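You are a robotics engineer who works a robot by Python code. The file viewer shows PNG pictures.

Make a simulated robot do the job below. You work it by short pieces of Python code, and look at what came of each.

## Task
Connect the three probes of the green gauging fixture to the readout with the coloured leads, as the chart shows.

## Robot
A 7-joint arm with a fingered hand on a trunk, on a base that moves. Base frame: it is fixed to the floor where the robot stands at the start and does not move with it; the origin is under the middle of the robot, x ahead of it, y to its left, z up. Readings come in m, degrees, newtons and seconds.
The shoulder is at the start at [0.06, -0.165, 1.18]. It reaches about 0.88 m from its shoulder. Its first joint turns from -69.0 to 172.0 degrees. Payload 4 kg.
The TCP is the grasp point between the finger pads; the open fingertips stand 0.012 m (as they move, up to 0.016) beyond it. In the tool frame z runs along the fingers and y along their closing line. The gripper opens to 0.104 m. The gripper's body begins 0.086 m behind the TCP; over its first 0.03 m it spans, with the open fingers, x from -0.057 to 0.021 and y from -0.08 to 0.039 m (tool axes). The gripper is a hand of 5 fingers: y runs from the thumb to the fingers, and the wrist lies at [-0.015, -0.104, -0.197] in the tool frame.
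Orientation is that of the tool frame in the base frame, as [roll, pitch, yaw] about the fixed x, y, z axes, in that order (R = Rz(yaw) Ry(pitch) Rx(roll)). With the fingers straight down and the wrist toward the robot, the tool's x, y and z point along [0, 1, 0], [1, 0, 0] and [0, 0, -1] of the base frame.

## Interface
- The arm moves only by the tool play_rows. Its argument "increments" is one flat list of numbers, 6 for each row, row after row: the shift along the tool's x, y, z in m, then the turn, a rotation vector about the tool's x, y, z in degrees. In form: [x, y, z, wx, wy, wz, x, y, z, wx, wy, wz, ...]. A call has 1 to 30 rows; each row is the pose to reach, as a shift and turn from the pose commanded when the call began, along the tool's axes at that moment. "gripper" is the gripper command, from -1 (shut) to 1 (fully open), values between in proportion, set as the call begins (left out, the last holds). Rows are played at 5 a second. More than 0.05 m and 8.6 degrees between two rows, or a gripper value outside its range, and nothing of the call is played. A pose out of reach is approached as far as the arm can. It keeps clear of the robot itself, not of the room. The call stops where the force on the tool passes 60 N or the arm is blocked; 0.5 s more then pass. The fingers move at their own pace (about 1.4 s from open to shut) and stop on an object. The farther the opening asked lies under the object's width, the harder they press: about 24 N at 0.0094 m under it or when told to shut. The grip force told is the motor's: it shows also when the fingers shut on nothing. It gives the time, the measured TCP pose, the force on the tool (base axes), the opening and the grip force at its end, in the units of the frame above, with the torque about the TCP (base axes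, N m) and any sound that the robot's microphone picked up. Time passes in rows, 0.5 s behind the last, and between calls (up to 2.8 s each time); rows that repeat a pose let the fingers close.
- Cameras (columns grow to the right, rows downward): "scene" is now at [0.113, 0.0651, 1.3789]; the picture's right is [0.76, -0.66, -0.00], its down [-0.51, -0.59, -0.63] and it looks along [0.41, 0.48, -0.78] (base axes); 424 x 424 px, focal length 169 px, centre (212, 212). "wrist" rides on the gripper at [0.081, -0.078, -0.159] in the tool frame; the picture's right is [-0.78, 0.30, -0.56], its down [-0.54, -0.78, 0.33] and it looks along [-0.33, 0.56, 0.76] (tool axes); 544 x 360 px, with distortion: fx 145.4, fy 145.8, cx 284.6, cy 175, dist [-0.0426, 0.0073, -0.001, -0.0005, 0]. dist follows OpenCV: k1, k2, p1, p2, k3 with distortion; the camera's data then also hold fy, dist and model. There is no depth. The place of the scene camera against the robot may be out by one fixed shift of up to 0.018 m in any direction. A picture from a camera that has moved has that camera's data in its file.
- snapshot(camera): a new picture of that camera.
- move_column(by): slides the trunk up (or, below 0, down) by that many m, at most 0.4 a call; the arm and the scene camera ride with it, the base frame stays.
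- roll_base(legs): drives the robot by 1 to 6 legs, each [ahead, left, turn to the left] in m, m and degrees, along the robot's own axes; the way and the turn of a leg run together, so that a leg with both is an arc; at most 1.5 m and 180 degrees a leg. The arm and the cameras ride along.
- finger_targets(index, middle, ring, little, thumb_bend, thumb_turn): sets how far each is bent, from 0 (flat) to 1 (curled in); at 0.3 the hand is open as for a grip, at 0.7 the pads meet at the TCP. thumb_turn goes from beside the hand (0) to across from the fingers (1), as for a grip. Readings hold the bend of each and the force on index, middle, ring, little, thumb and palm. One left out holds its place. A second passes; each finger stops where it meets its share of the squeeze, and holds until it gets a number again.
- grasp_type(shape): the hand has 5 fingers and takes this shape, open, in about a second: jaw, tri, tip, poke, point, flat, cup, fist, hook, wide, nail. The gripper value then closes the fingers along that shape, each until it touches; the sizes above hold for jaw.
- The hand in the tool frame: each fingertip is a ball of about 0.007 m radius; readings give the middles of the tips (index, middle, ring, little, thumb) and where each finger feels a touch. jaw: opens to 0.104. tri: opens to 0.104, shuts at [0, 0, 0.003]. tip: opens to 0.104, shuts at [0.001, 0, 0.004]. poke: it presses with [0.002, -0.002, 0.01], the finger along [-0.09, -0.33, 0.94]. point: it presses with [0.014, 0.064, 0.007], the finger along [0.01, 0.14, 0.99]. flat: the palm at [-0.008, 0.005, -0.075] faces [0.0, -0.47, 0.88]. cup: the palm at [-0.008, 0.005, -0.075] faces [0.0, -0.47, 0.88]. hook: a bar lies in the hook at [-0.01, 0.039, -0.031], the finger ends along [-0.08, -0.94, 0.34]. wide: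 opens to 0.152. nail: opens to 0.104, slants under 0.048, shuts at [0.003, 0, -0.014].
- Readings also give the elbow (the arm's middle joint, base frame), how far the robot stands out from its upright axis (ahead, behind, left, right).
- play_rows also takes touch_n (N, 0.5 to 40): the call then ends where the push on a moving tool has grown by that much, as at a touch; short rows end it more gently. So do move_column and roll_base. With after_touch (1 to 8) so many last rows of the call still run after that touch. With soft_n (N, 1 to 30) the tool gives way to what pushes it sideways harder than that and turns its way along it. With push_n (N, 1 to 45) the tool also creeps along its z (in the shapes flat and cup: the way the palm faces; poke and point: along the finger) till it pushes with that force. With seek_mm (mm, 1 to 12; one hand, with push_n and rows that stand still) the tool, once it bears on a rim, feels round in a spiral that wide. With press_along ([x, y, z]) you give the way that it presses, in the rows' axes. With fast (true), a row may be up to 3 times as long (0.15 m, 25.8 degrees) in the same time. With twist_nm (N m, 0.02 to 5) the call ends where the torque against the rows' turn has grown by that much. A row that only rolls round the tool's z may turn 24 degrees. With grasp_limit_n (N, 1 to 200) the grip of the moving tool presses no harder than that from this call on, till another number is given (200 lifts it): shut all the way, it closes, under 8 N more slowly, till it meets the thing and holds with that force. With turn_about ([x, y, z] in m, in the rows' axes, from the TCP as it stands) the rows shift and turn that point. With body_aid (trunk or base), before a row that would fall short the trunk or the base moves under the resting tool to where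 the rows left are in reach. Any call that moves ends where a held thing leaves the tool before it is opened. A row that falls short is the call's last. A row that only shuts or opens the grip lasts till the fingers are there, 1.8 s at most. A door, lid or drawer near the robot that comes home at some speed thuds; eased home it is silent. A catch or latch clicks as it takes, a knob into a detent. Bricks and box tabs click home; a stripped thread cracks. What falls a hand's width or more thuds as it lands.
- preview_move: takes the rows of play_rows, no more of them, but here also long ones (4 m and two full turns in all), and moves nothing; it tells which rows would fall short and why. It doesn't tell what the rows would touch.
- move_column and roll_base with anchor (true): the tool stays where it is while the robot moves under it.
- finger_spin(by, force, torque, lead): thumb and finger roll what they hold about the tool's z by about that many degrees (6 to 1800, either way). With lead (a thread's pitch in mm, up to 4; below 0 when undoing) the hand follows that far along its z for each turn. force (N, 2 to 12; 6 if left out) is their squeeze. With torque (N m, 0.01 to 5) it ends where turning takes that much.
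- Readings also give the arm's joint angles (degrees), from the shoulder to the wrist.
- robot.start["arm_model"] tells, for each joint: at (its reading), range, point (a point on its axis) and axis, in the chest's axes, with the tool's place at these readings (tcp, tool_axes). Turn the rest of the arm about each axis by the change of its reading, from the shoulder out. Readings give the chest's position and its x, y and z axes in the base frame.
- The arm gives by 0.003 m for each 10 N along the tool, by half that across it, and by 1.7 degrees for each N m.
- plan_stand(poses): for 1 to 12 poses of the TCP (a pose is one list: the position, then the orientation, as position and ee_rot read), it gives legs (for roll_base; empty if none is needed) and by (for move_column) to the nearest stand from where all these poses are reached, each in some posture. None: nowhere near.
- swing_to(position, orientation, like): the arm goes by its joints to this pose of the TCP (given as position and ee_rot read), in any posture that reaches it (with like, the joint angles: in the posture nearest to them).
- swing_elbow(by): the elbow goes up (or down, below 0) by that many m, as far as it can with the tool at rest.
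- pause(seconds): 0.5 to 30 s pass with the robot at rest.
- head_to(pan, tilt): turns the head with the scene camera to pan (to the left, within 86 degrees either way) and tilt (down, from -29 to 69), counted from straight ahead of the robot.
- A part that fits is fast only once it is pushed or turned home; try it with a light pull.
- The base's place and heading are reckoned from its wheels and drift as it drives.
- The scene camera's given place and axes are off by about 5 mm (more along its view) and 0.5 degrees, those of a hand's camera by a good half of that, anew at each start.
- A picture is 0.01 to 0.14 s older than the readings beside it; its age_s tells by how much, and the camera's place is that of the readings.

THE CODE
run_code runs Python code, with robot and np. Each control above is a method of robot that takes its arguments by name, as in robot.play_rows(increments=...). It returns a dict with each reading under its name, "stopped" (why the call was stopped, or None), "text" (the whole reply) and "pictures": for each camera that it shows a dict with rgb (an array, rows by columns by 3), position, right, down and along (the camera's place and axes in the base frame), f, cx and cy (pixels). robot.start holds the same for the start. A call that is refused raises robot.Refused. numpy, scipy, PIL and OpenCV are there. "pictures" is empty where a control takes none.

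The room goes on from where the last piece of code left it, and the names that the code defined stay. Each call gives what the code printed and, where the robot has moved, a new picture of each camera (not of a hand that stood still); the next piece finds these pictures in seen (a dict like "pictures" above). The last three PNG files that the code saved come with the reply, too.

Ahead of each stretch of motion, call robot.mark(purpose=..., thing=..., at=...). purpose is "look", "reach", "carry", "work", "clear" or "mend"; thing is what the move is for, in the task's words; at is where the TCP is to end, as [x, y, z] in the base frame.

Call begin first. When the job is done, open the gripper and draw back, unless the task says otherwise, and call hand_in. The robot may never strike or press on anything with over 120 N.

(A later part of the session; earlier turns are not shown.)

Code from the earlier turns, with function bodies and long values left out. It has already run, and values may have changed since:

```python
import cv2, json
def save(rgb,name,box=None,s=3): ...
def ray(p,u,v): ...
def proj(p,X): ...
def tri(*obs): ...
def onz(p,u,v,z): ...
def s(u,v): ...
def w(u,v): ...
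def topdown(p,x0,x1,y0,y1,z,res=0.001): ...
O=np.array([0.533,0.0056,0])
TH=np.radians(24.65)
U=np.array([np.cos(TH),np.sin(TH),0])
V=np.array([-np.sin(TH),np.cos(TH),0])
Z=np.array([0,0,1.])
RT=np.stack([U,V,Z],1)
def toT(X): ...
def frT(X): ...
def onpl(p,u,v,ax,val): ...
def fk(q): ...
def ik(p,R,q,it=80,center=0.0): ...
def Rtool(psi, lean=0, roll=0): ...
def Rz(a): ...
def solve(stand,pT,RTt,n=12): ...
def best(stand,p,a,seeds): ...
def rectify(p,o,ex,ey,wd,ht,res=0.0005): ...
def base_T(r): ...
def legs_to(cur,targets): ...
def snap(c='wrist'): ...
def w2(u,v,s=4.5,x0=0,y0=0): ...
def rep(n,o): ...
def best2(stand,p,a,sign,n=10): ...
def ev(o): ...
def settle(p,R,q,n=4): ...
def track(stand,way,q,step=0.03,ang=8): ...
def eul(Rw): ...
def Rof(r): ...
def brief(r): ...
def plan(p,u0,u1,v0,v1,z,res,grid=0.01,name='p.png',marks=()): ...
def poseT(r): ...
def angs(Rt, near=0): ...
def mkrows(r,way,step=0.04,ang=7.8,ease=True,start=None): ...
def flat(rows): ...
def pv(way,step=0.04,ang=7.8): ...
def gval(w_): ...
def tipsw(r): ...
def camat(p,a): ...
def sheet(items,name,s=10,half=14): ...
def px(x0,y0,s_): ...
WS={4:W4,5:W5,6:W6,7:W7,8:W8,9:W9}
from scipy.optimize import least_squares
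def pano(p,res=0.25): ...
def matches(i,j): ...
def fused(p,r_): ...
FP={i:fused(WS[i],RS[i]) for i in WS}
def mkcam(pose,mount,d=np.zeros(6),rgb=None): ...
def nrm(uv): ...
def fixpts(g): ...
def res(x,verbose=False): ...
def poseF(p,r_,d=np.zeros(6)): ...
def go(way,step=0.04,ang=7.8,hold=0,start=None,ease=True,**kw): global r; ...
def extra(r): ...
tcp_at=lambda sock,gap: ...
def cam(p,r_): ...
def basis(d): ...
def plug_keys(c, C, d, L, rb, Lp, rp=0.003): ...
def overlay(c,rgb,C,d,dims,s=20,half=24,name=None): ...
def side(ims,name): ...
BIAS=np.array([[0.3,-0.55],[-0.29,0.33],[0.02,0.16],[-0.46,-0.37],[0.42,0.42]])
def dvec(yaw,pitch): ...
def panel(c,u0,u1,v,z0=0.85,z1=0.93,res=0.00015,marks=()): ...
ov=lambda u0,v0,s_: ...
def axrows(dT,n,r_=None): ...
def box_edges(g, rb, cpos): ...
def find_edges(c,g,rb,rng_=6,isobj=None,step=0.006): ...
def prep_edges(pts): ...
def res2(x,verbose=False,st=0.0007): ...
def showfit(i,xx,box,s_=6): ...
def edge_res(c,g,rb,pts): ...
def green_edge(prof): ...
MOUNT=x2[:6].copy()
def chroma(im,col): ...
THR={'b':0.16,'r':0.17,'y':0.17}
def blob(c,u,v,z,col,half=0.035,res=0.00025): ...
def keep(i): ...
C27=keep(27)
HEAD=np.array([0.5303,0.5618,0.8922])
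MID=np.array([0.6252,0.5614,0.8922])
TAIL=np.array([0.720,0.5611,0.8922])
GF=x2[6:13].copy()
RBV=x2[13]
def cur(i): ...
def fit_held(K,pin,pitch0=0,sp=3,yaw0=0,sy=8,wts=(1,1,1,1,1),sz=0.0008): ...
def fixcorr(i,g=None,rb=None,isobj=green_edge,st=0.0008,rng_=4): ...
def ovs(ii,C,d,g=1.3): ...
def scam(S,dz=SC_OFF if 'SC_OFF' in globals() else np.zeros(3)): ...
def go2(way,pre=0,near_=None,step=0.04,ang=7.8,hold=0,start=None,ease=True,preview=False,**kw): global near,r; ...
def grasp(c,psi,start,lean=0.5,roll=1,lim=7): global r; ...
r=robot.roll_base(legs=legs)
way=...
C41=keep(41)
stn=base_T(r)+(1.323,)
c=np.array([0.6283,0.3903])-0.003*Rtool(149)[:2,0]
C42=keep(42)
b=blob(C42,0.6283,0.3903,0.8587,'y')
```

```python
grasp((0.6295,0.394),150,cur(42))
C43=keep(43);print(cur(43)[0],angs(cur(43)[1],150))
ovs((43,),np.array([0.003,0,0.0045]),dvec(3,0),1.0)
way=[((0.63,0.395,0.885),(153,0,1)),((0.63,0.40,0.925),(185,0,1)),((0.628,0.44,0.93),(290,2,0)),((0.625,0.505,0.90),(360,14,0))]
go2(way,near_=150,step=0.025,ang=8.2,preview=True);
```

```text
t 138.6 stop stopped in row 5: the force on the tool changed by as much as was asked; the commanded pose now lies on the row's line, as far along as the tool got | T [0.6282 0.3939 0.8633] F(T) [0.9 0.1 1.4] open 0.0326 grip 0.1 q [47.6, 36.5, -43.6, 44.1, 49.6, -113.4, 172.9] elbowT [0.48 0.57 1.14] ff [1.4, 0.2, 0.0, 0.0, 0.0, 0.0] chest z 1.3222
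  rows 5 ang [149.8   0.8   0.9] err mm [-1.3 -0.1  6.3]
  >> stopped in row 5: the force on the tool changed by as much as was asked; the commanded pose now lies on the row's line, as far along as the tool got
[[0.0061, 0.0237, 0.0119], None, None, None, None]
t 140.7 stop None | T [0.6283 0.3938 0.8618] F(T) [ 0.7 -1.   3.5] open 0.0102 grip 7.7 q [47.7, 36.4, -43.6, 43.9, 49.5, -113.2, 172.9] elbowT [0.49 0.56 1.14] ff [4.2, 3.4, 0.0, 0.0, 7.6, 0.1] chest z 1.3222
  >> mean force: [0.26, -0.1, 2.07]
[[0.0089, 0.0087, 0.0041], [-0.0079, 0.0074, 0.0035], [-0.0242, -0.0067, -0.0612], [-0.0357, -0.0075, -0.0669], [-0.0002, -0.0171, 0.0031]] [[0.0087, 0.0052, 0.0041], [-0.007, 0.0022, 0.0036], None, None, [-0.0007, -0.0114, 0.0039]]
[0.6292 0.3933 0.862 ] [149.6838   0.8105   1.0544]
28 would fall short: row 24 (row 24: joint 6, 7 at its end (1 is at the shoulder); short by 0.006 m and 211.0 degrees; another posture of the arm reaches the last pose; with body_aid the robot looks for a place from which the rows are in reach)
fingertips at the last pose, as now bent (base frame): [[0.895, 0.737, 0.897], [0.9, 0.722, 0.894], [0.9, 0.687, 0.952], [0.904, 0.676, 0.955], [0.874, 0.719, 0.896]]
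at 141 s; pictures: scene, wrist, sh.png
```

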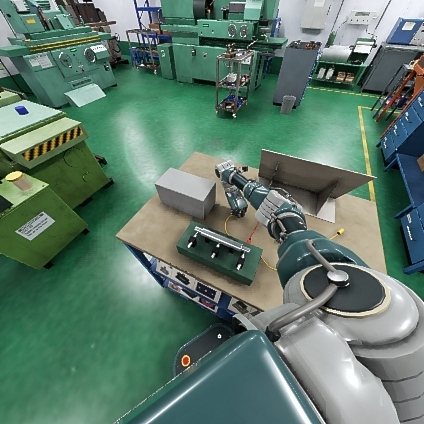

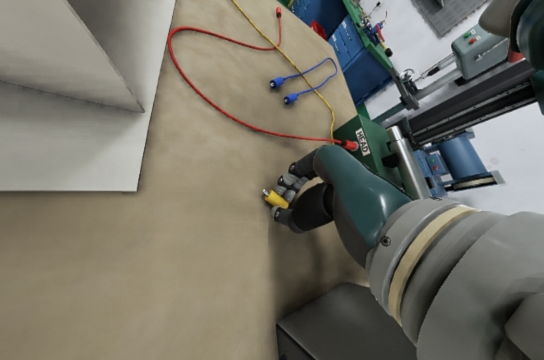

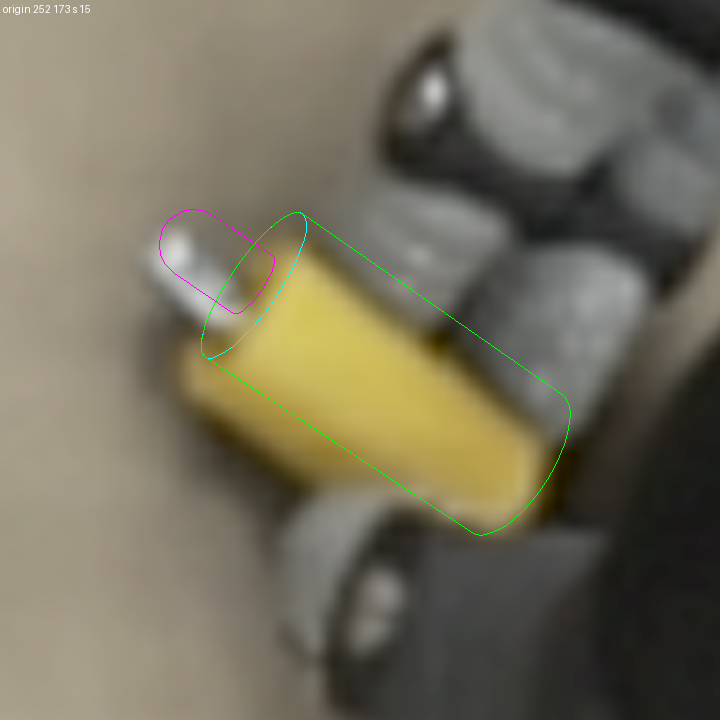

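```python
_mk=mkrows
def mkrows(*a,**k):
    rows,Y=_mk(*a,**k);prev=np.zeros(3)
    for row in rows:
        v=row[3:];n=np.linalg.norm(v)
        if n>90:
            alt=v/n*(n-360)
            if np.linalg.norm(alt-prev)<np.linalg.norm(v-prev): row[3:]=alt
        prev=row[3:].copy()
    return rows,Y
way=[((0.63,0.395,0.885),(156,0,1)),((0.63,0.40,0.925),(190,0,1)),((0.628,0.42,0.93),(290,0,0)),((0.627,0.495,0.90),(362,0,0))]
Y=go2(way,near_=150,step=0.025,ang=8.2,preview=True,start=cur(43))
rows,_=mkrows(r,way,0.025,8.2,start=cur(43)) if False else (None,None)
```

```text
28 every row is in reach
fingertips at the last pose, as now bent (base frame): [[0.9, 0.729, 0.895], [0.905, 0.713, 0.896], [0.9, 0.692, 0.96], [0.904, 0.682, 0.966], [0.879, 0.709, 0.896]]
at 141 s; pictures: scene, wrist
```

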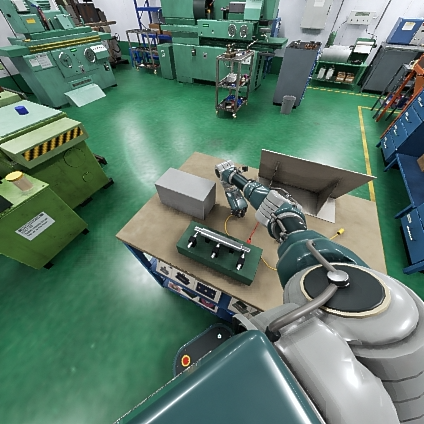

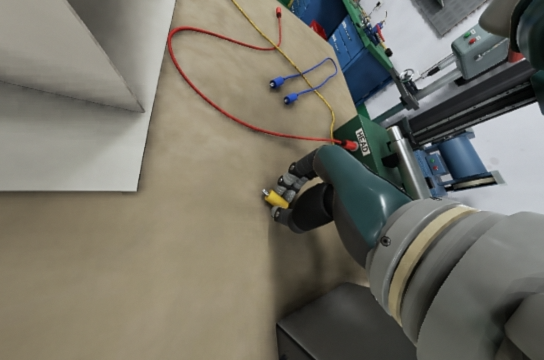

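```python
def ring_center(c,sock,half=0.016,res=0.0002):
    im=rectify(c,frT([sock[0]-half,sock[1],sock[2]+half]),U,-Z,2*half,2*half,res).astype(np.float32).mean(2)
    n=im.shape[0];R_=int(0.0115/res);yy,xx=np.mgrid[-R_:R_+1,-R_:R_+1]*res;rr=np.hypot(xx,yy)
    T=np.where((rr>0.0045)&(rr<0.0098),1.0,0.0).astype(np.float32);M=((rr<0.0115)&~((yy<-0.007)&(rr>0.0098))).astype(np.float32)
    T=cv2.GaussianBlur(T,(0,0),3);sc=cv2.matchTemplate(im,T,cv2.TM_CCOEFF_NORMED,mask=M);j=np.unravel_index(np.nanargmax(sc),sc.shape)
    return np.array([sock[0]-half+(j[1]+R_)*res,sock[1],sock[2]+half-(j[0]+R_)*res]),float(sc[j])
def register(views,rings=(),g=None,rb=None,isobj=green_edge,rng_=7,apply=True):
    global O,TH,U,V,RT
    g=GF if g is None else g;rb=RBV if rb is None else rb
    cs={i:mkcam(FP[i],MOUNT,rgb=WS[i]['rgb']) for i in views};ep={i:prep_edges(find_edges(cs[i],g,rb,rng_=rng_,isobj=isobj)) for i in views}
    ob=[]
    for i,sk in rings:
        p_,sc_=ring_center(cs[i],sk);print('ring',i,p_,round(sc_,2));ob.append((i,sk,proj(cs[i],frT(p_))))
    piv=np.array([g[0]+g[3]/2,g[1],0])
    def f(x_):
        gg=np.array(g,float);Rr=Rz(x_[3]);gg[:2]=(Rr@(np.r_[g[:2],0]-piv)+piv)[:2]+x_[:2];gg[2]+=x_[3];gg[6]+=x_[2]
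        out=[x_[:2]/0.01,[x_[2]/0.001,x_[3]/0.4],(x_[4:].reshape(-1,6)/np.r_[[0.0007]*3,[np.radians(0.08)]*3]).ravel()]
        C={i:mkcam(FP[i],MOUNT,x_[4+6*k:10+6*k]) for k,i in enumerate(views)}
        for i in views: out.append(np.arcsinh(edge_res(C[i],gg,rb,ep[i])/0.25))
        for i,sk,uv in ob: out.append((proj(C[i],frT(Rr@(sk-piv)+piv+x_[:3]))-uv)/0.3)
        return np.concatenate(out)
    so=least_squares(f,np.zeros(4+6*len(views)),x_scale=np.r_[1e-3,1e-3,1e-3,0.1,np.full(6*len(views),1e-3)]);x_=so.x;sd=np.sqrt(np.diag(np.linalg.inv(so.jac.T@so.jac)))
    print('shift mm',(x_[:3]*1000).round(1),'yaw',x_[3].round(2),'sd',(sd[:3]*1000).round(1),sd[3].round(2),'med',np.median(np.abs(so.fun)).round(2),{i:{''.join(map(str,k)):len(v[0]) for k,v in ep[i].items()} for i in views})
    if apply:
        pw=frT(piv+x_[:3]);TH=TH+np.radians(x_[3]);U=np.array([np.cos(TH),np.sin(TH),0]);V=np.array([-np.sin(TH),np.cos(TH),0]);RT=np.stack([U,V,Z],1);O=pw-RT@piv
    return x_
print(ring_center(C27,HEAD),ring_center(C27,MID),ring_center(C27,TAIL))
register([39,40],[(39,MID),(39,TAIL),(40,MID),(40,TAIL)])
side([panel(mkcam(FP[i],MOUNT,rgb=WS[i]['rgb']),0.59,0.76,0.5613,res=0.00024,marks=[MID,TAIL]) for i in (39,40)],'sh.png')
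```

```text
(array([0.5305, 0.5618, 0.8924]), 0.9557401537895203) (array([0.6246, 0.5614, 0.8928]), 0.9279412627220154) (array([0.7186, 0.5611, 0.8928]), 0.638400673866272)
ring 39 [0.6262 0.5614 0.8934] 0.97
ring 39 [0.7206 0.5611 0.8932] 0.97
ring 40 [0.628  0.5614 0.8922] 0.96
ring 40 [0.7228 0.5611 0.8918] 0.96
shift mm [ 1.6 -0.3  1. ] yaw -0.27 sd [0.6 0.5 0.5] 0.07 med 0.33 {39: {'000': 33, '210': 9}, 40: {'000': 31, '210': 8}}
at 141 s; pictures: sh.png
```

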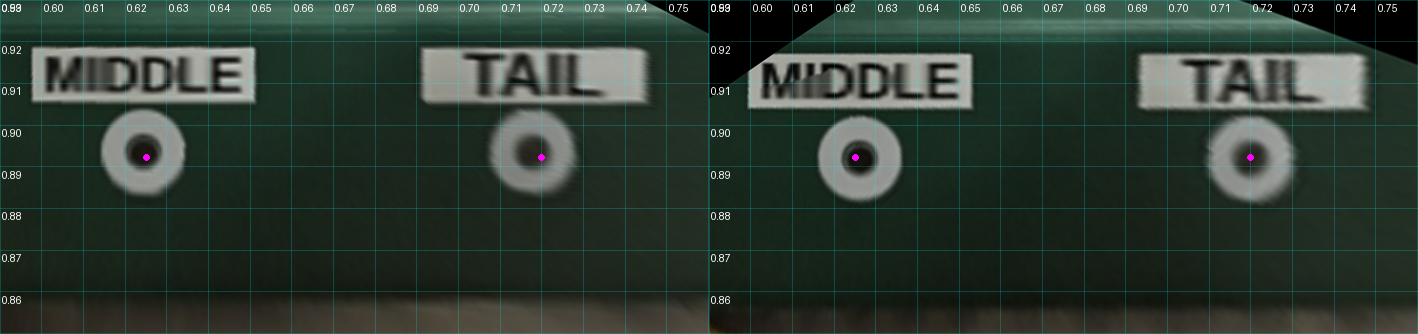

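```python
O[2]=0;MID=np.array([0.6247,0.5614,0.8922]);TAIL=np.array([0.7189,0.5611,0.8922])
robot.mark(purpose="carry",thing="yellow lead, first plug, to the fixture's MIDDLE socket",at=frT([0.627,0.53,0.896]).round(3).tolist())
way=[((0.629,0.395,0.885),(156,0,1)),((0.629,0.40,0.925),(190,0,1)),((0.627,0.425,0.93),(290,0,0)),((0.626,0.515,0.897),(363,1,0))]
go2(way,near_=150,step=0.025,ang=8.2,start=cur(43),hold=1,grasp_limit_n=11);print(r['fingertips'],r.get('touch'))
C44=keep(44);pf=fixcorr(44,st=0.0012)
ovs((43,44),np.array([0.003,-0.003,0.004]),dvec(4,0),1.0)
```

```text
t 147.4 stop None | T [0.6237 0.5164 0.8964] F(T) [ 0.8  0.3 -0.1] open 0.0086 grip 11.1 q [45.4, 82.6, -83.3, 106.3, 88.9, -20.0, -22.3] elbowT [0.26 0.54 1.28] ff [5.5, 4.9, 0.0, 0.0, 10.3, 0.0] chest z 1.3211
  rows 29 ang [362.8   1.   -0.2] err mm [-2.3  1.4 -0.6]
[[0.0086, 0.0084, 0.0049], [-0.0089, 0.0071, 0.004], [-0.025, -0.0036, -0.0653], [-0.0367, -0.0059, -0.0696], [-0.0009, -0.017, 0.0035]] [[0.0087, 0.0041, 0.0032], [-0.0096, 0.0017, 0.0034], None, None, [-0.0008, -0.0114, 0.0043]]
corr 44 [-0.5  0.4 -1. ] [ 0.02 -0.01 -0.12] sd [1.  0.4 0.6] n {'001': 45, '111': 8} med 0.22
at 147 s; pictures: scene, wrist, sh.png
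```

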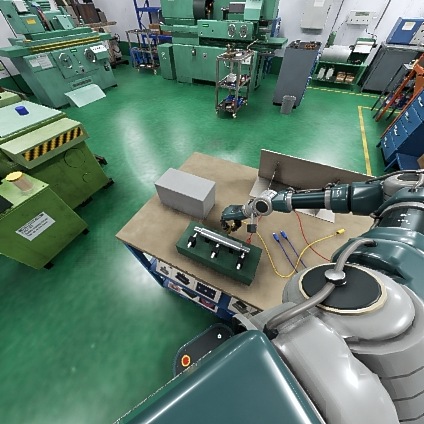

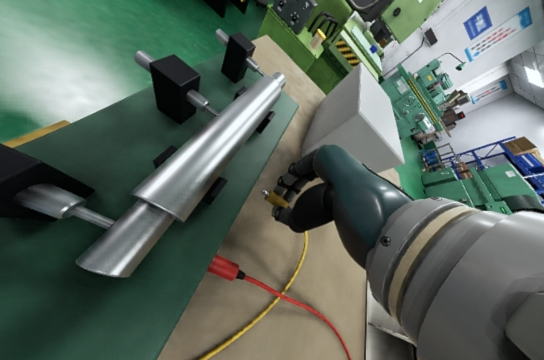

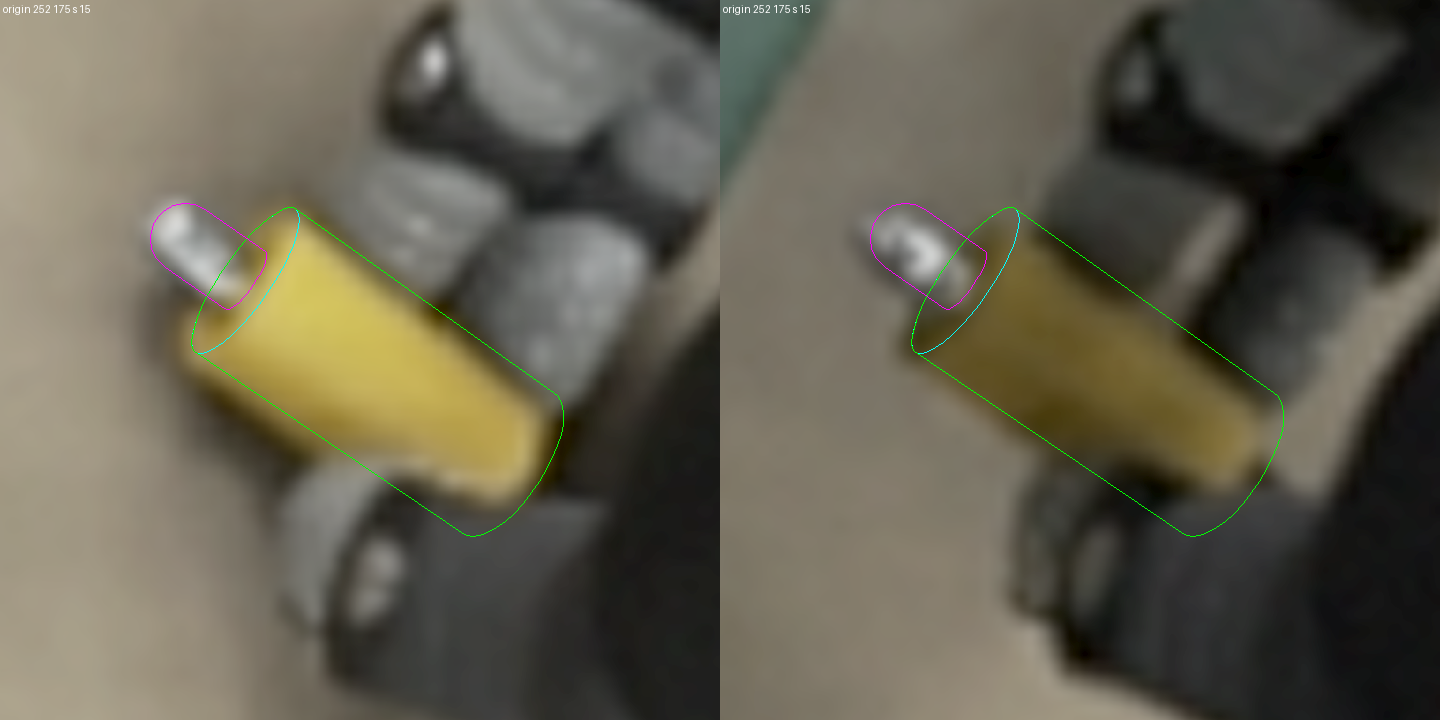

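```python
o=ov(252,175,15)
C3,d3,tip=fit_held([o(*k) for k in [(137,215),(290,208),(183,345),(548,408),(470,520)]],(0.0,-0.0045,0.0038),pitch0=0.5,sp=2,yaw0=4,sy=3,wts=(1,1,1,0.7,0.0))
def camT(pf,rgb): return mkcam((frT(pf[0]),RT@pf[1]),MOUNT,rgb=rgb)
def plug_u(c,sock,col):
    im=rectify(c,frT([sock[0]-0.02,sock[1]-0.012,sock[2]]),U,-V,0.04,0.012,0.0002);ch=chroma(im,col).mean(0);th=(np.percentile(ch,85)+np.percentile(ch,10))/2
    j=np.nonzero(ch>th)[0];return sock[0]-0.02+0.0002*(j[0]+j[-1])/2,0.0002*(j[-1]-j[0])
c=camT(pf,WS[44]['rgb']);print(toT(c['position']),plug_u(c,HEAD,'r'))
plan(c,0.49,0.66,0.47,0.58,0.8922,0.00015,name='p1.png',marks=[HEAD,MID,HEAD-[0,0.03,0]])
ovs((44,),C3,d3,1.2)
```

```text
C [ 0.004  -0.0037  0.0037] yaw,pitch [ 4.7 -0.3] sd [1.4 1.8] tip [ 0.0291 -0.0017  0.0035] res [ 0.3  0.9 -1.1 -0.   0.5 -1.   0.3  0.5 -0.   0.   0.3 -0.2 -0.4  0.2]
[0.5383 0.5886 1.0564] (np.float64(0.5304), np.float64(0.0142))
at 147 s; pictures: p1.png, sh.png
```

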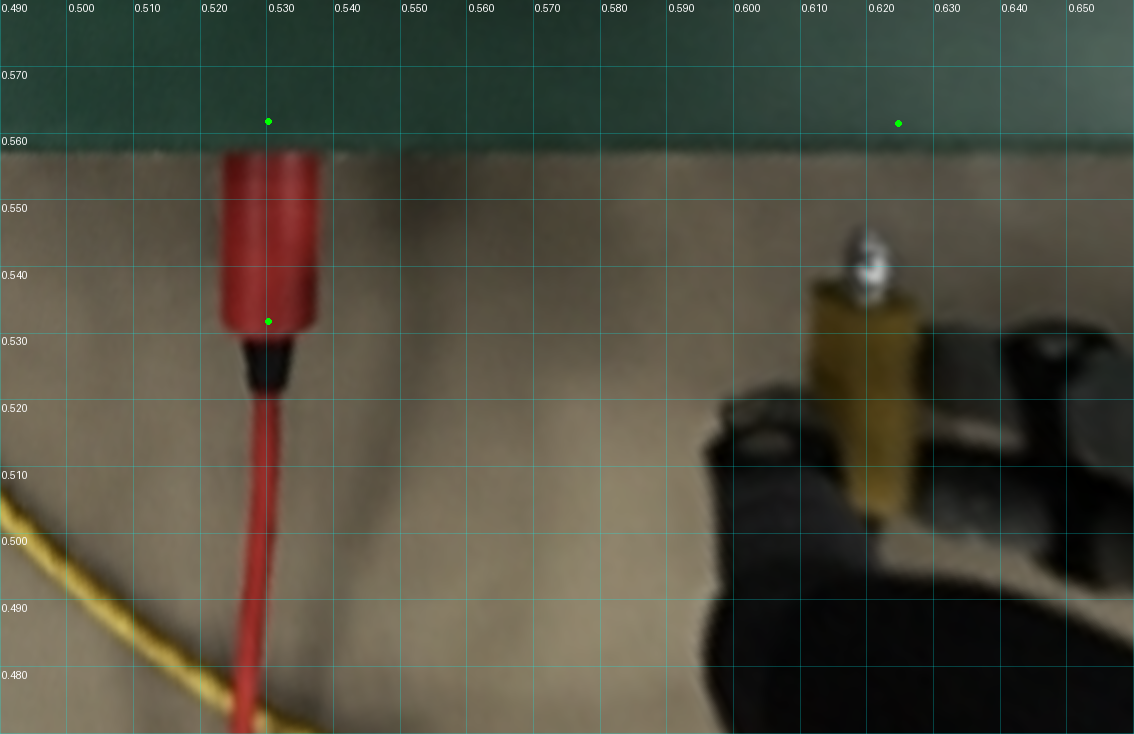

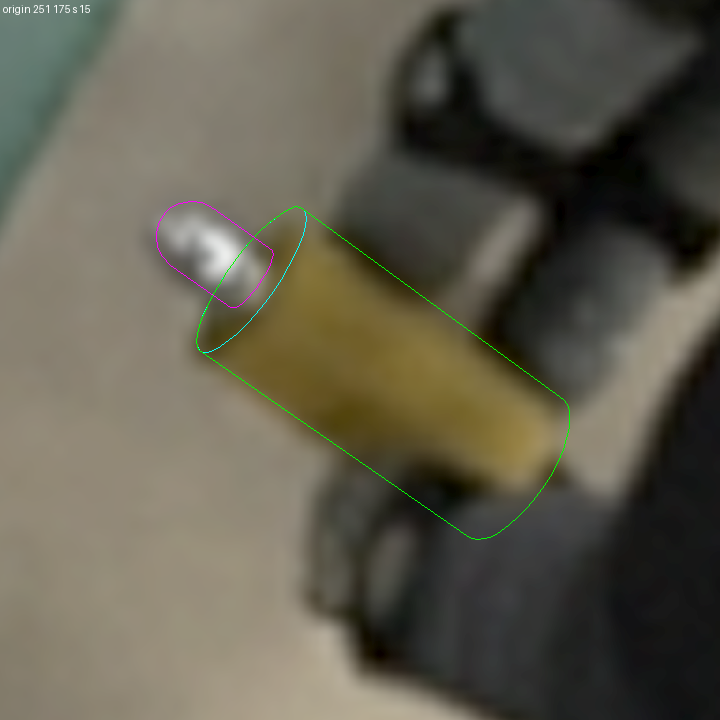

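```python
A=(363.5,0.5,0);Ra=Rtool(*A)
robot.mark(purpose="work",thing="yellow plug into the fixture's MIDDLE socket",at=frT(tcp_at(MID,-0.0095)).round(3).tolist())
go2([(tcp_at(MID,0.006),A),(tcp_at(MID,0.002),A),(tcp_at(MID,-0.012),A)],near_=363,step=0.003,ang=2,start=pf,touch_n=3,ease=False)
C45=keep(45);pf=fixcorr(45);print('tip-sock',(pf[0]+pf[1]@tip-MID)*1000);print(r['fingertips'],r.get('touch'))
print(plug_u(camT(pf,WS[45]['rgb']),HEAD,'r'))
ovs((44,45),C3,d3)
```

```text
t 149.8 stop stopped in row 10: the force on the tool changed by as much as was asked; the commanded pose now lies on the row's line, as far along as the tool got | T [0.6291 0.5362 0.897 ] F(T) [ 1.6 -1.1  0.3] open 0.0081 grip 10.9 q [44.9, 82.3, -83.2, 109.7, 79.0, -20.3, -13.0] elbowT [0.26 0.54 1.28] ff [6.5, 4.5, 0.1, 0.0, 9.9, 0.0] chest z 1.3211
  rows 10 ang [363.7   0.5   0. ] err mm [ 0.9 -8.2  1.5]
  >> stopped in row 10: the force on the tool changed by as much as was asked; the commanded pose now lies on the row's line, as far along as the tool got
corr 45 [-0.9  1.   0.2] [ 0.02  0.04 -0.11] sd [0.6 0.3 0.2] n {'001': 24, '011': 3, '111': 5} med 0.33
tip-sock [0.648  4.4218 2.1611]
[[0.0098, 0.0089, 0.004], [-0.0089, 0.0071, 0.004], [-0.025, -0.0036, -0.0653], [-0.0367, -0.0059, -0.0696], [-0.0003, -0.0173, 0.0029]] [[0.009, 0.0039, 0.0035], [-0.0079, 0.0018, 0.005], None, None, [-0.0009, -0.0118, 0.0042]]
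(np.float64(0.5302), np.float64(0.0142))
at 150 s; pictures: scene, wrist, sh.png
```

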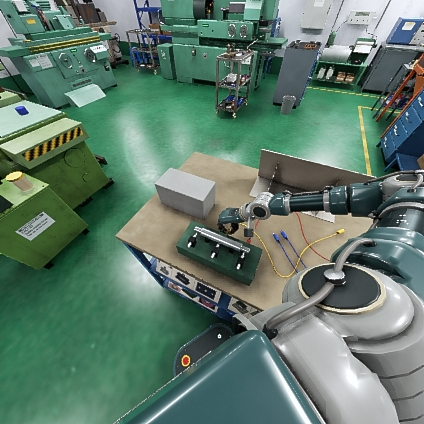

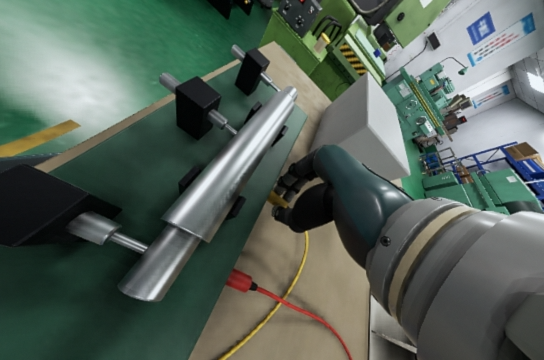

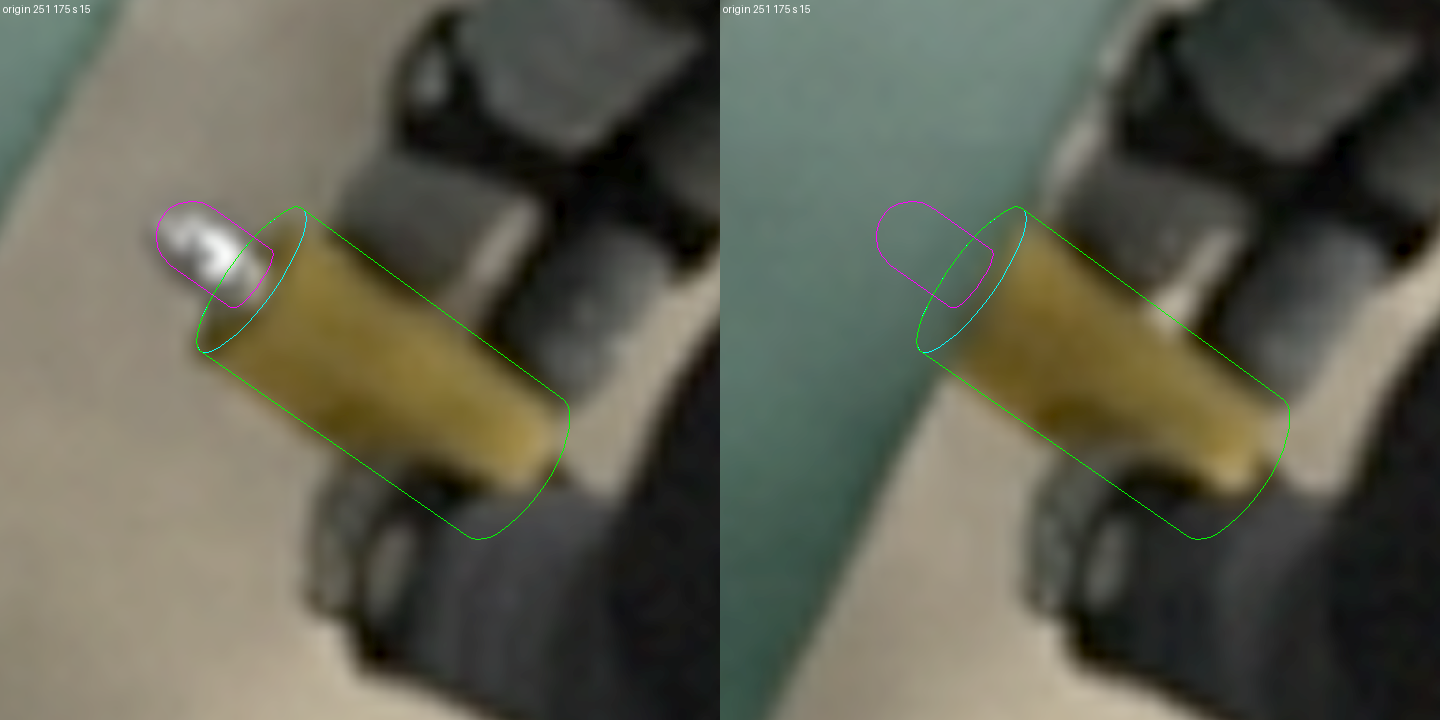

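```python
r=robot.play_rows(increments=axrows([0,0.012,-0.001],6),touch_n=13,grasp_limit_n=17);brief(r);extra(r);print(r['fingertips'],r.get('touch'))
C46=keep(46);pf=fixcorr(46);print('tip-sock',(pf[0]+pf[1]@tip-MID)*1000,angs(pf[1]))
ovs((45,46),C3,d3)
```

```text
t 151.5 stop None | T [0.6294 0.5422 0.8976] F(T) [ 3.3 -9.2  0.7] open 0.0072 grip 16.4 q [44.1, 82.4, -83.1, 111.4, 72.6, -19.9, -6.8] elbowT [0.26 0.54 1.28] ff [9.6, 8.8, 0.0, 0.0, 15.5, 0.0] chest z 1.3213
[[0.0081, 0.0083, 0.0039], [-0.0081, 0.0072, 0.0044], [-0.025, -0.0036, -0.0653], [-0.0367, -0.0059, -0.0696], [-0.0013, -0.016, 0.0031]] [[0.0087, 0.0041, 0.0048], [-0.0072, 0.0031, 0.0036], None, None, [-0.0019, -0.0108, 0.004]]
corr 46 [-0.9  1.5 -0.9] [-0.    0.03 -0.15] sd [0.6 0.3 0.2] n {'001': 20, '011': 17, '111': 3} med 0.3
tip-sock [ 0.9441 11.2673  0.9074] [ 3.5083  0.2437 -0.1521]
at 152 s; pictures: scene, wrist, sh.png
```

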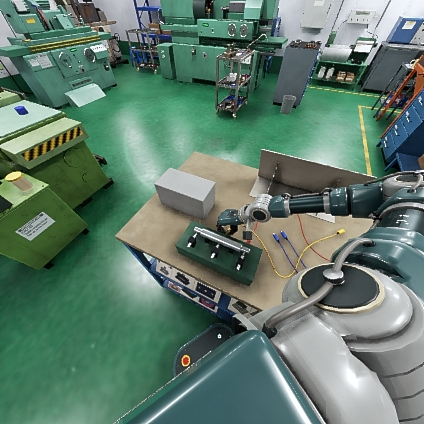

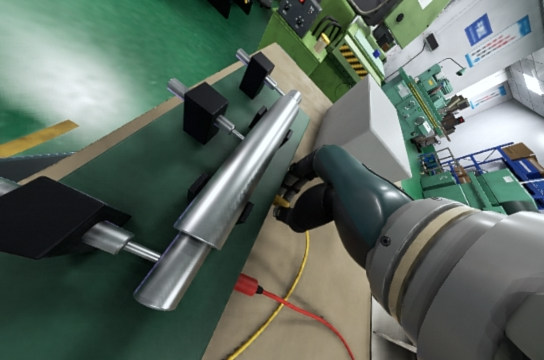

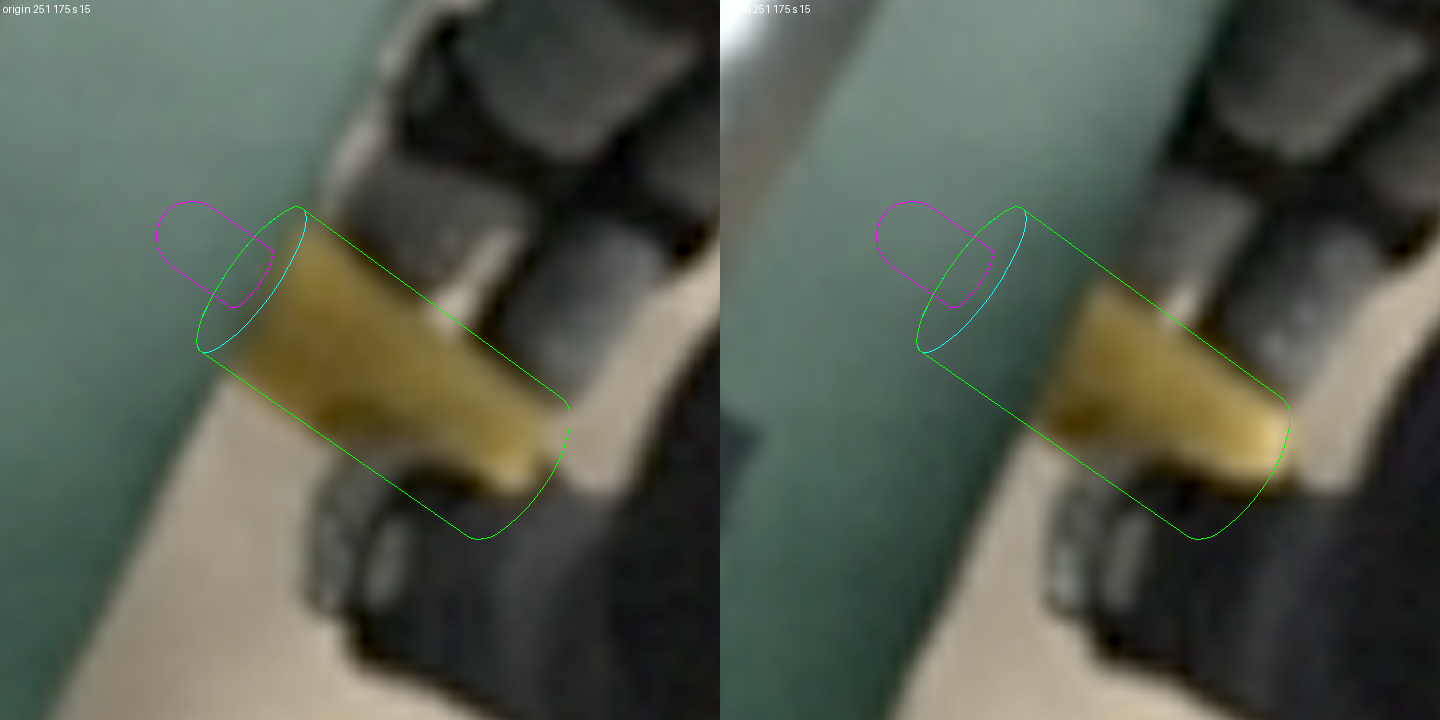

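```python
r=robot.play_rows(increments=axrows([0.001,0.007,0],5),touch_n=11,grasp_limit_n=22);brief(r);extra(r);print(r['fingertips'],r.get('touch'))
C47=keep(47);pf=fixcorr(47);print('tip-sock',(pf[0]+pf[1]@tip-MID)*1000,angs(pf[1]))
ovs((46,47),C3,d3)
```

```text
t 153.1 stop None | T [0.6307 0.5452 0.8982] F(T) [  1.4 -14.8   2.2] open 0.006 grip 21.8 q [43.7, 82.4, -82.8, 112.3, 69.3, -20.2, -3.7] elbowT [0.26 0.54 1.28] ff [10.8, 13.8, 0.0, 0.0, 21.4, 0.0] chest z 1.3214
  >> heard: snap
[[0.0067, 0.0086, 0.0036], [-0.007, 0.0067, 0.0038], [-0.025, -0.0036, -0.0653], [-0.0367, -0.0059, -0.0696], [-0.0035, -0.0158, 0.0026]] [[0.0057, 0.0034, 0.0045], [-0.0054, 0.0032, 0.0043], None, None, [-0.0034, -0.0126, 0.0046]]
corr 47 [ 0.3  0.4 -0.3] [-0.    0.03 -0.18] sd [0.7 0.3 0.2] n {'001': 17, '011': 29, '111': 5} med 0.28
tip-sock [ 2.71   14.1038  1.0657] [ 3.4816 -0.0807 -0.1322]
at 153 s; pictures: scene, wrist, sh.png
```

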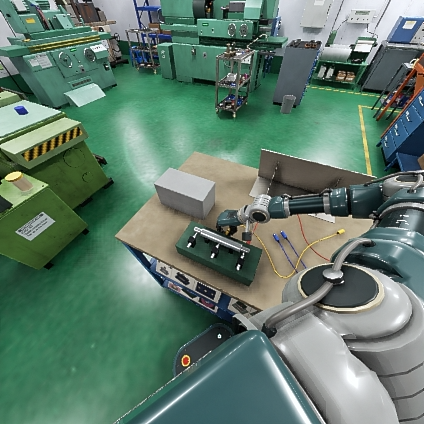

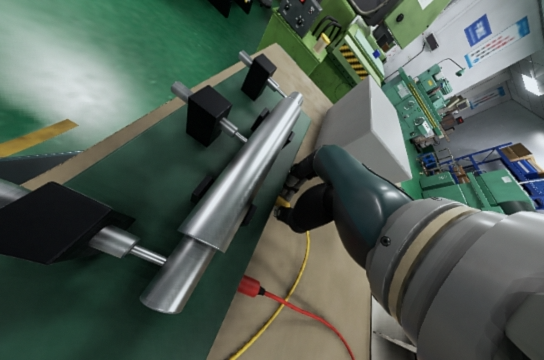

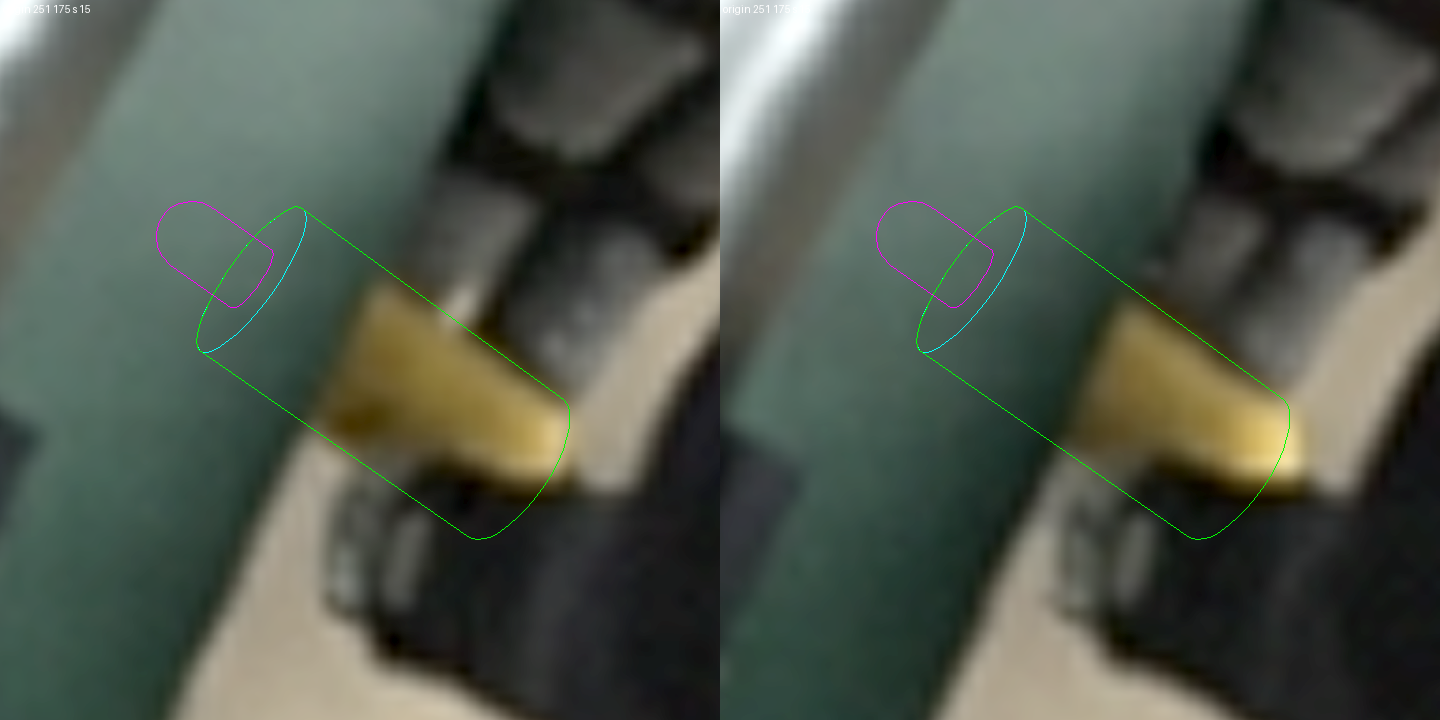

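```python
def pull(d,du=0.0):
    global r
    rows=np.array(axrows([du,-d,0],4)).reshape(-1,6);rows=np.vstack([rows,rows[-1:],rows[-1:]])
    r=robot.play_rows(increments=flat(rows),grasp_limit_n=13);brief(r);extra(r);print(np.array(r['mean force'])@RT,r['fingertips'],r.get('touch'))
robot.mark(purpose="work",thing="yellow plug in MIDDLE: light pull to check it",at=r['position'])
pull(0.016,-0.001)
C48=keep(48);pf=fixcorr(48);print('tip-sock',(pf[0]+pf[1]@tip-MID)*1000,angs(pf[1]))
S=snap('scene');plan(S,-0.02,0.82,0.2,0.76,0.857,0.0006,0.05,name='p2.png')
plan(C41,0.05,0.62,0.2,0.72,0.8587,0.0005,0.05,name='p1.png')
```

```text
t 154.5 stop None | T [0.6298 0.5414 0.8954] F(T) [-0.3  3.3  1.8] open 0.008 grip 13.3 q [44.4, 82.0, -83.0, 109.9, 77.9, -20.3, -11.9] elbowT [0.26 0.54 1.28] ff [6.6, 5.3, 0.1, 0.0, 12.5, 0.0] chest z 1.322
  >> mean force: [-1.08, 2.29, 2.63]
[-0.0383  2.5316  2.63  ] [[0.0095, 0.0076, 0.004], [-0.0078, 0.0075, 0.0038], [-0.025, -0.0036, -0.0653], [-0.0367, -0.0059, -0.0696], [0.0006, -0.0174, 0.002]] [[0.0104, 0.0045, 0.0043], [-0.0078, 0.0026, 0.0046], None, None, [0.0007, -0.0119, 0.0039]]
corr 48 [ 0.1  0.2 -0.2] [ 0.02 -0.   -0.14] sd [0.7 0.3 0.2] n {'001': 20, '011': 16, '111': 5} med 0.33
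tip-sock [1.5346 9.686  0.562 ] [3.81   0.7761 0.0086]
at 155 s; pictures: scene, wrist, p2.png, p1.png
```

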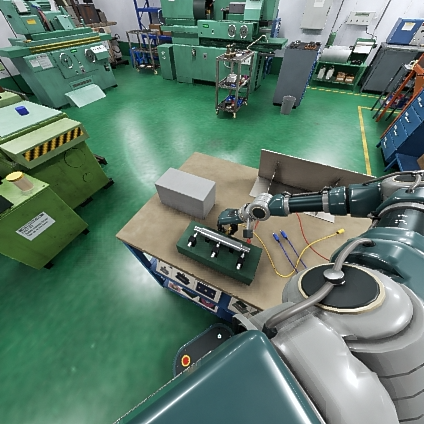

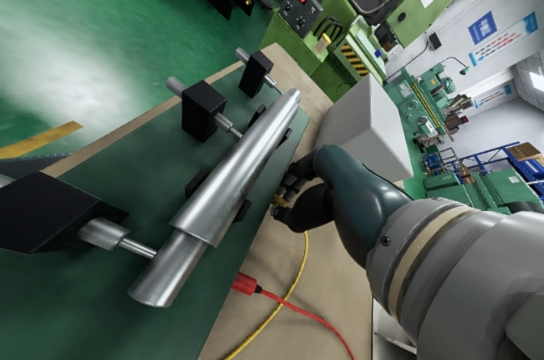

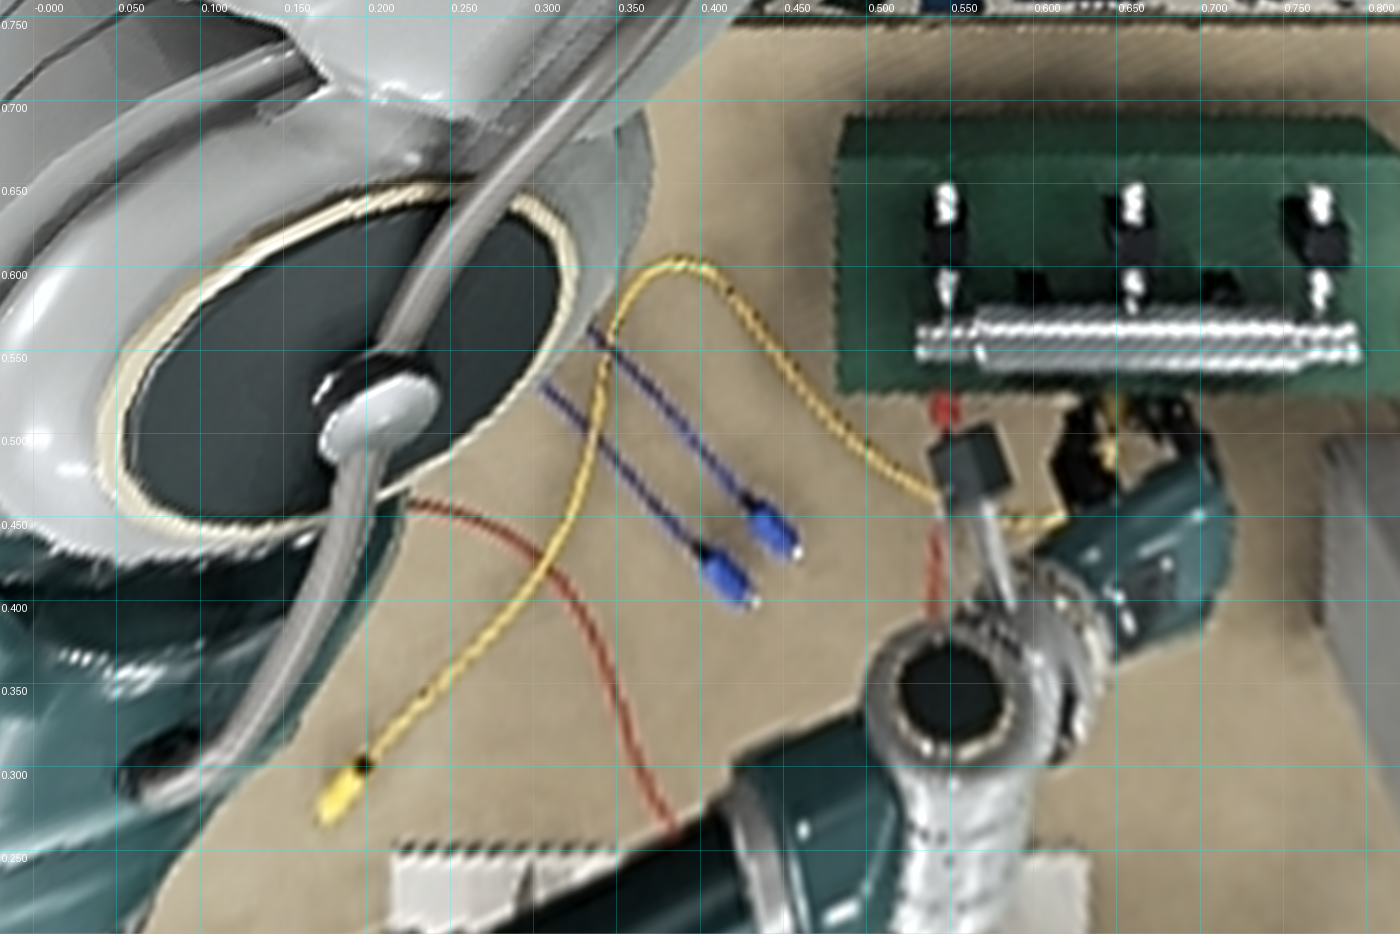

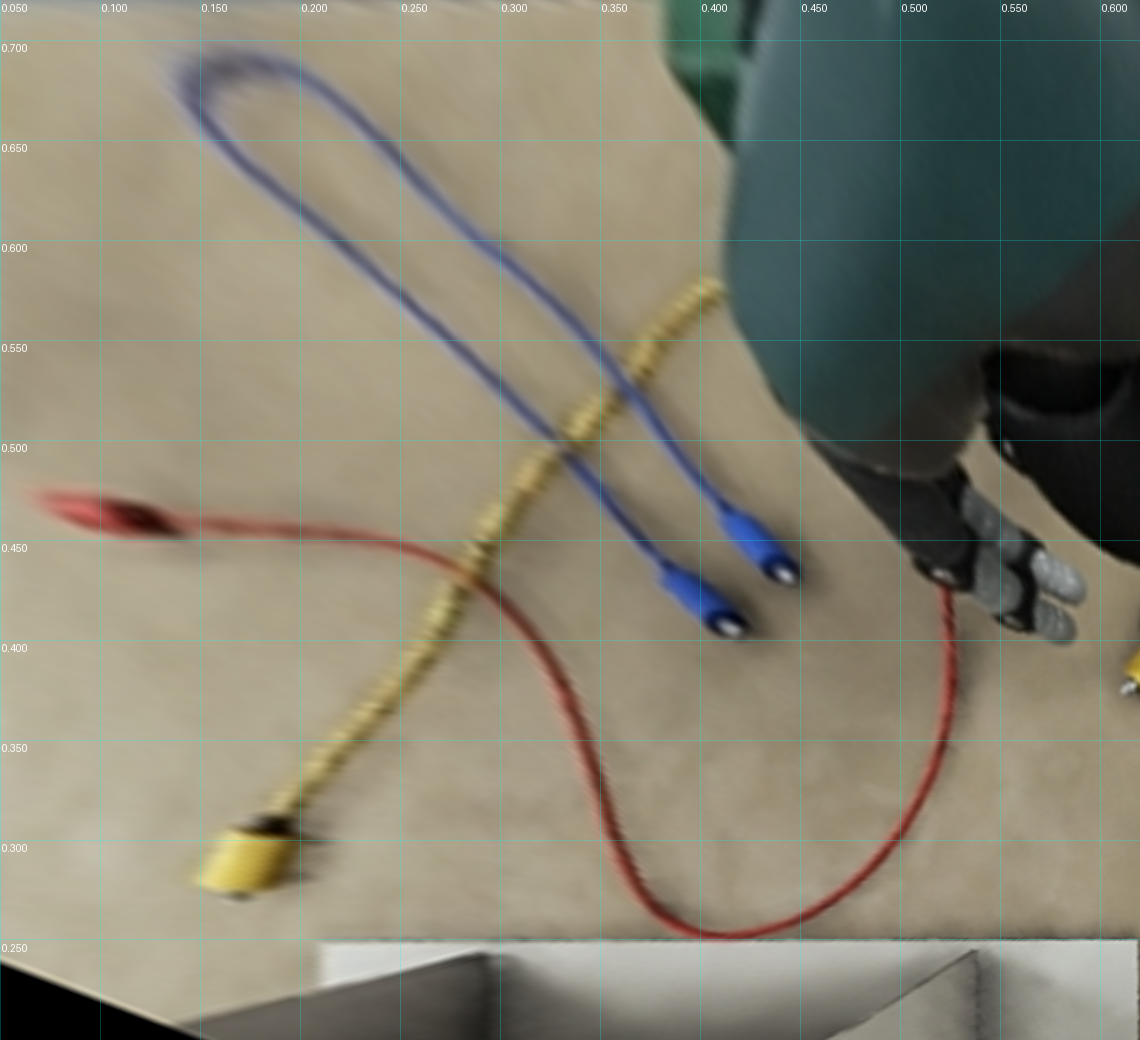

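```python
print(GF,RBV,THR,BIAS)
sc=snap('scene');wr=snap('wrist')
save(sc['rgb'],'s.png',s=2.5);save(wr['rgb'],'w.png',s=2)
print(r['text'])
```

```text
[ 0.4707  0.5627 -0.21    0.3068  0.1297  0.0724  0.851 ] 0.004417261100051469 {'b': 0.16, 'r': 0.17, 'y': 0.17} [[ 0.3  -0.55]
 [-0.29  0.33]
 [ 0.02  0.16]
 [-0.46 -0.37]
 [ 0.42  0.42]]
time: 154.5
position: [0.8811, 0.7606, 0.8954]
ee_rot: [-179.9, -0.7, 118.3]
force: [-1.6, 2.9, 1.8]
mean force: [-1.08, 2.29, 2.63]
ft_torque: [-0.01, 0.04, 0.04]
opening: 0.008
grasp_force: 13.3
shape: tri
bend: [0.69, 0.7, 1.0, 1.0, 0.63, 1.0]
finger forces: [6.6, 5.3, 0.1, 0.0, 12.5, 0.0]
fingertips: [[0.0095, 0.0076, 0.004], [-0.0078, 0.0075, 0.0038], [-0.025, -0.0036, -0.0653], [-0.0367, -0.0059, -0.0696], [0.0006, -0.0174, 0.002]]
touch: [[0.0104, 0.0045, 0.0043], [-0.0078, 0.0026, 0.0046], -, -, [0.0007, -0.0119, 0.0039]]
joint angles: [44.4, 82.0, -83.0, 109.9, 77.9, -20.3, -11.9]
elbow: [0.5478, 0.6089, 1.2751]
joints allow a turn about the tool's z of: [0.0, 0.0]
trunk travel left (down, up): [-0.816, 0.094]
robot x, y, heading: [0.5317, 1.1186, -10.3]
stands out: [0.467, 0.24, 0.24, 0.569]
chest position: [0.5287, 1.1162, 1.322]
chest axes: [[0.9845, -0.1753, -0.0007], [0.1753, 0.9845, 0.0031], [0.0001, -0.0032, 1.0]]
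head pan, tilt: [-29.9, 52.1]
at 155 s; pictures: s.png, w.png
```

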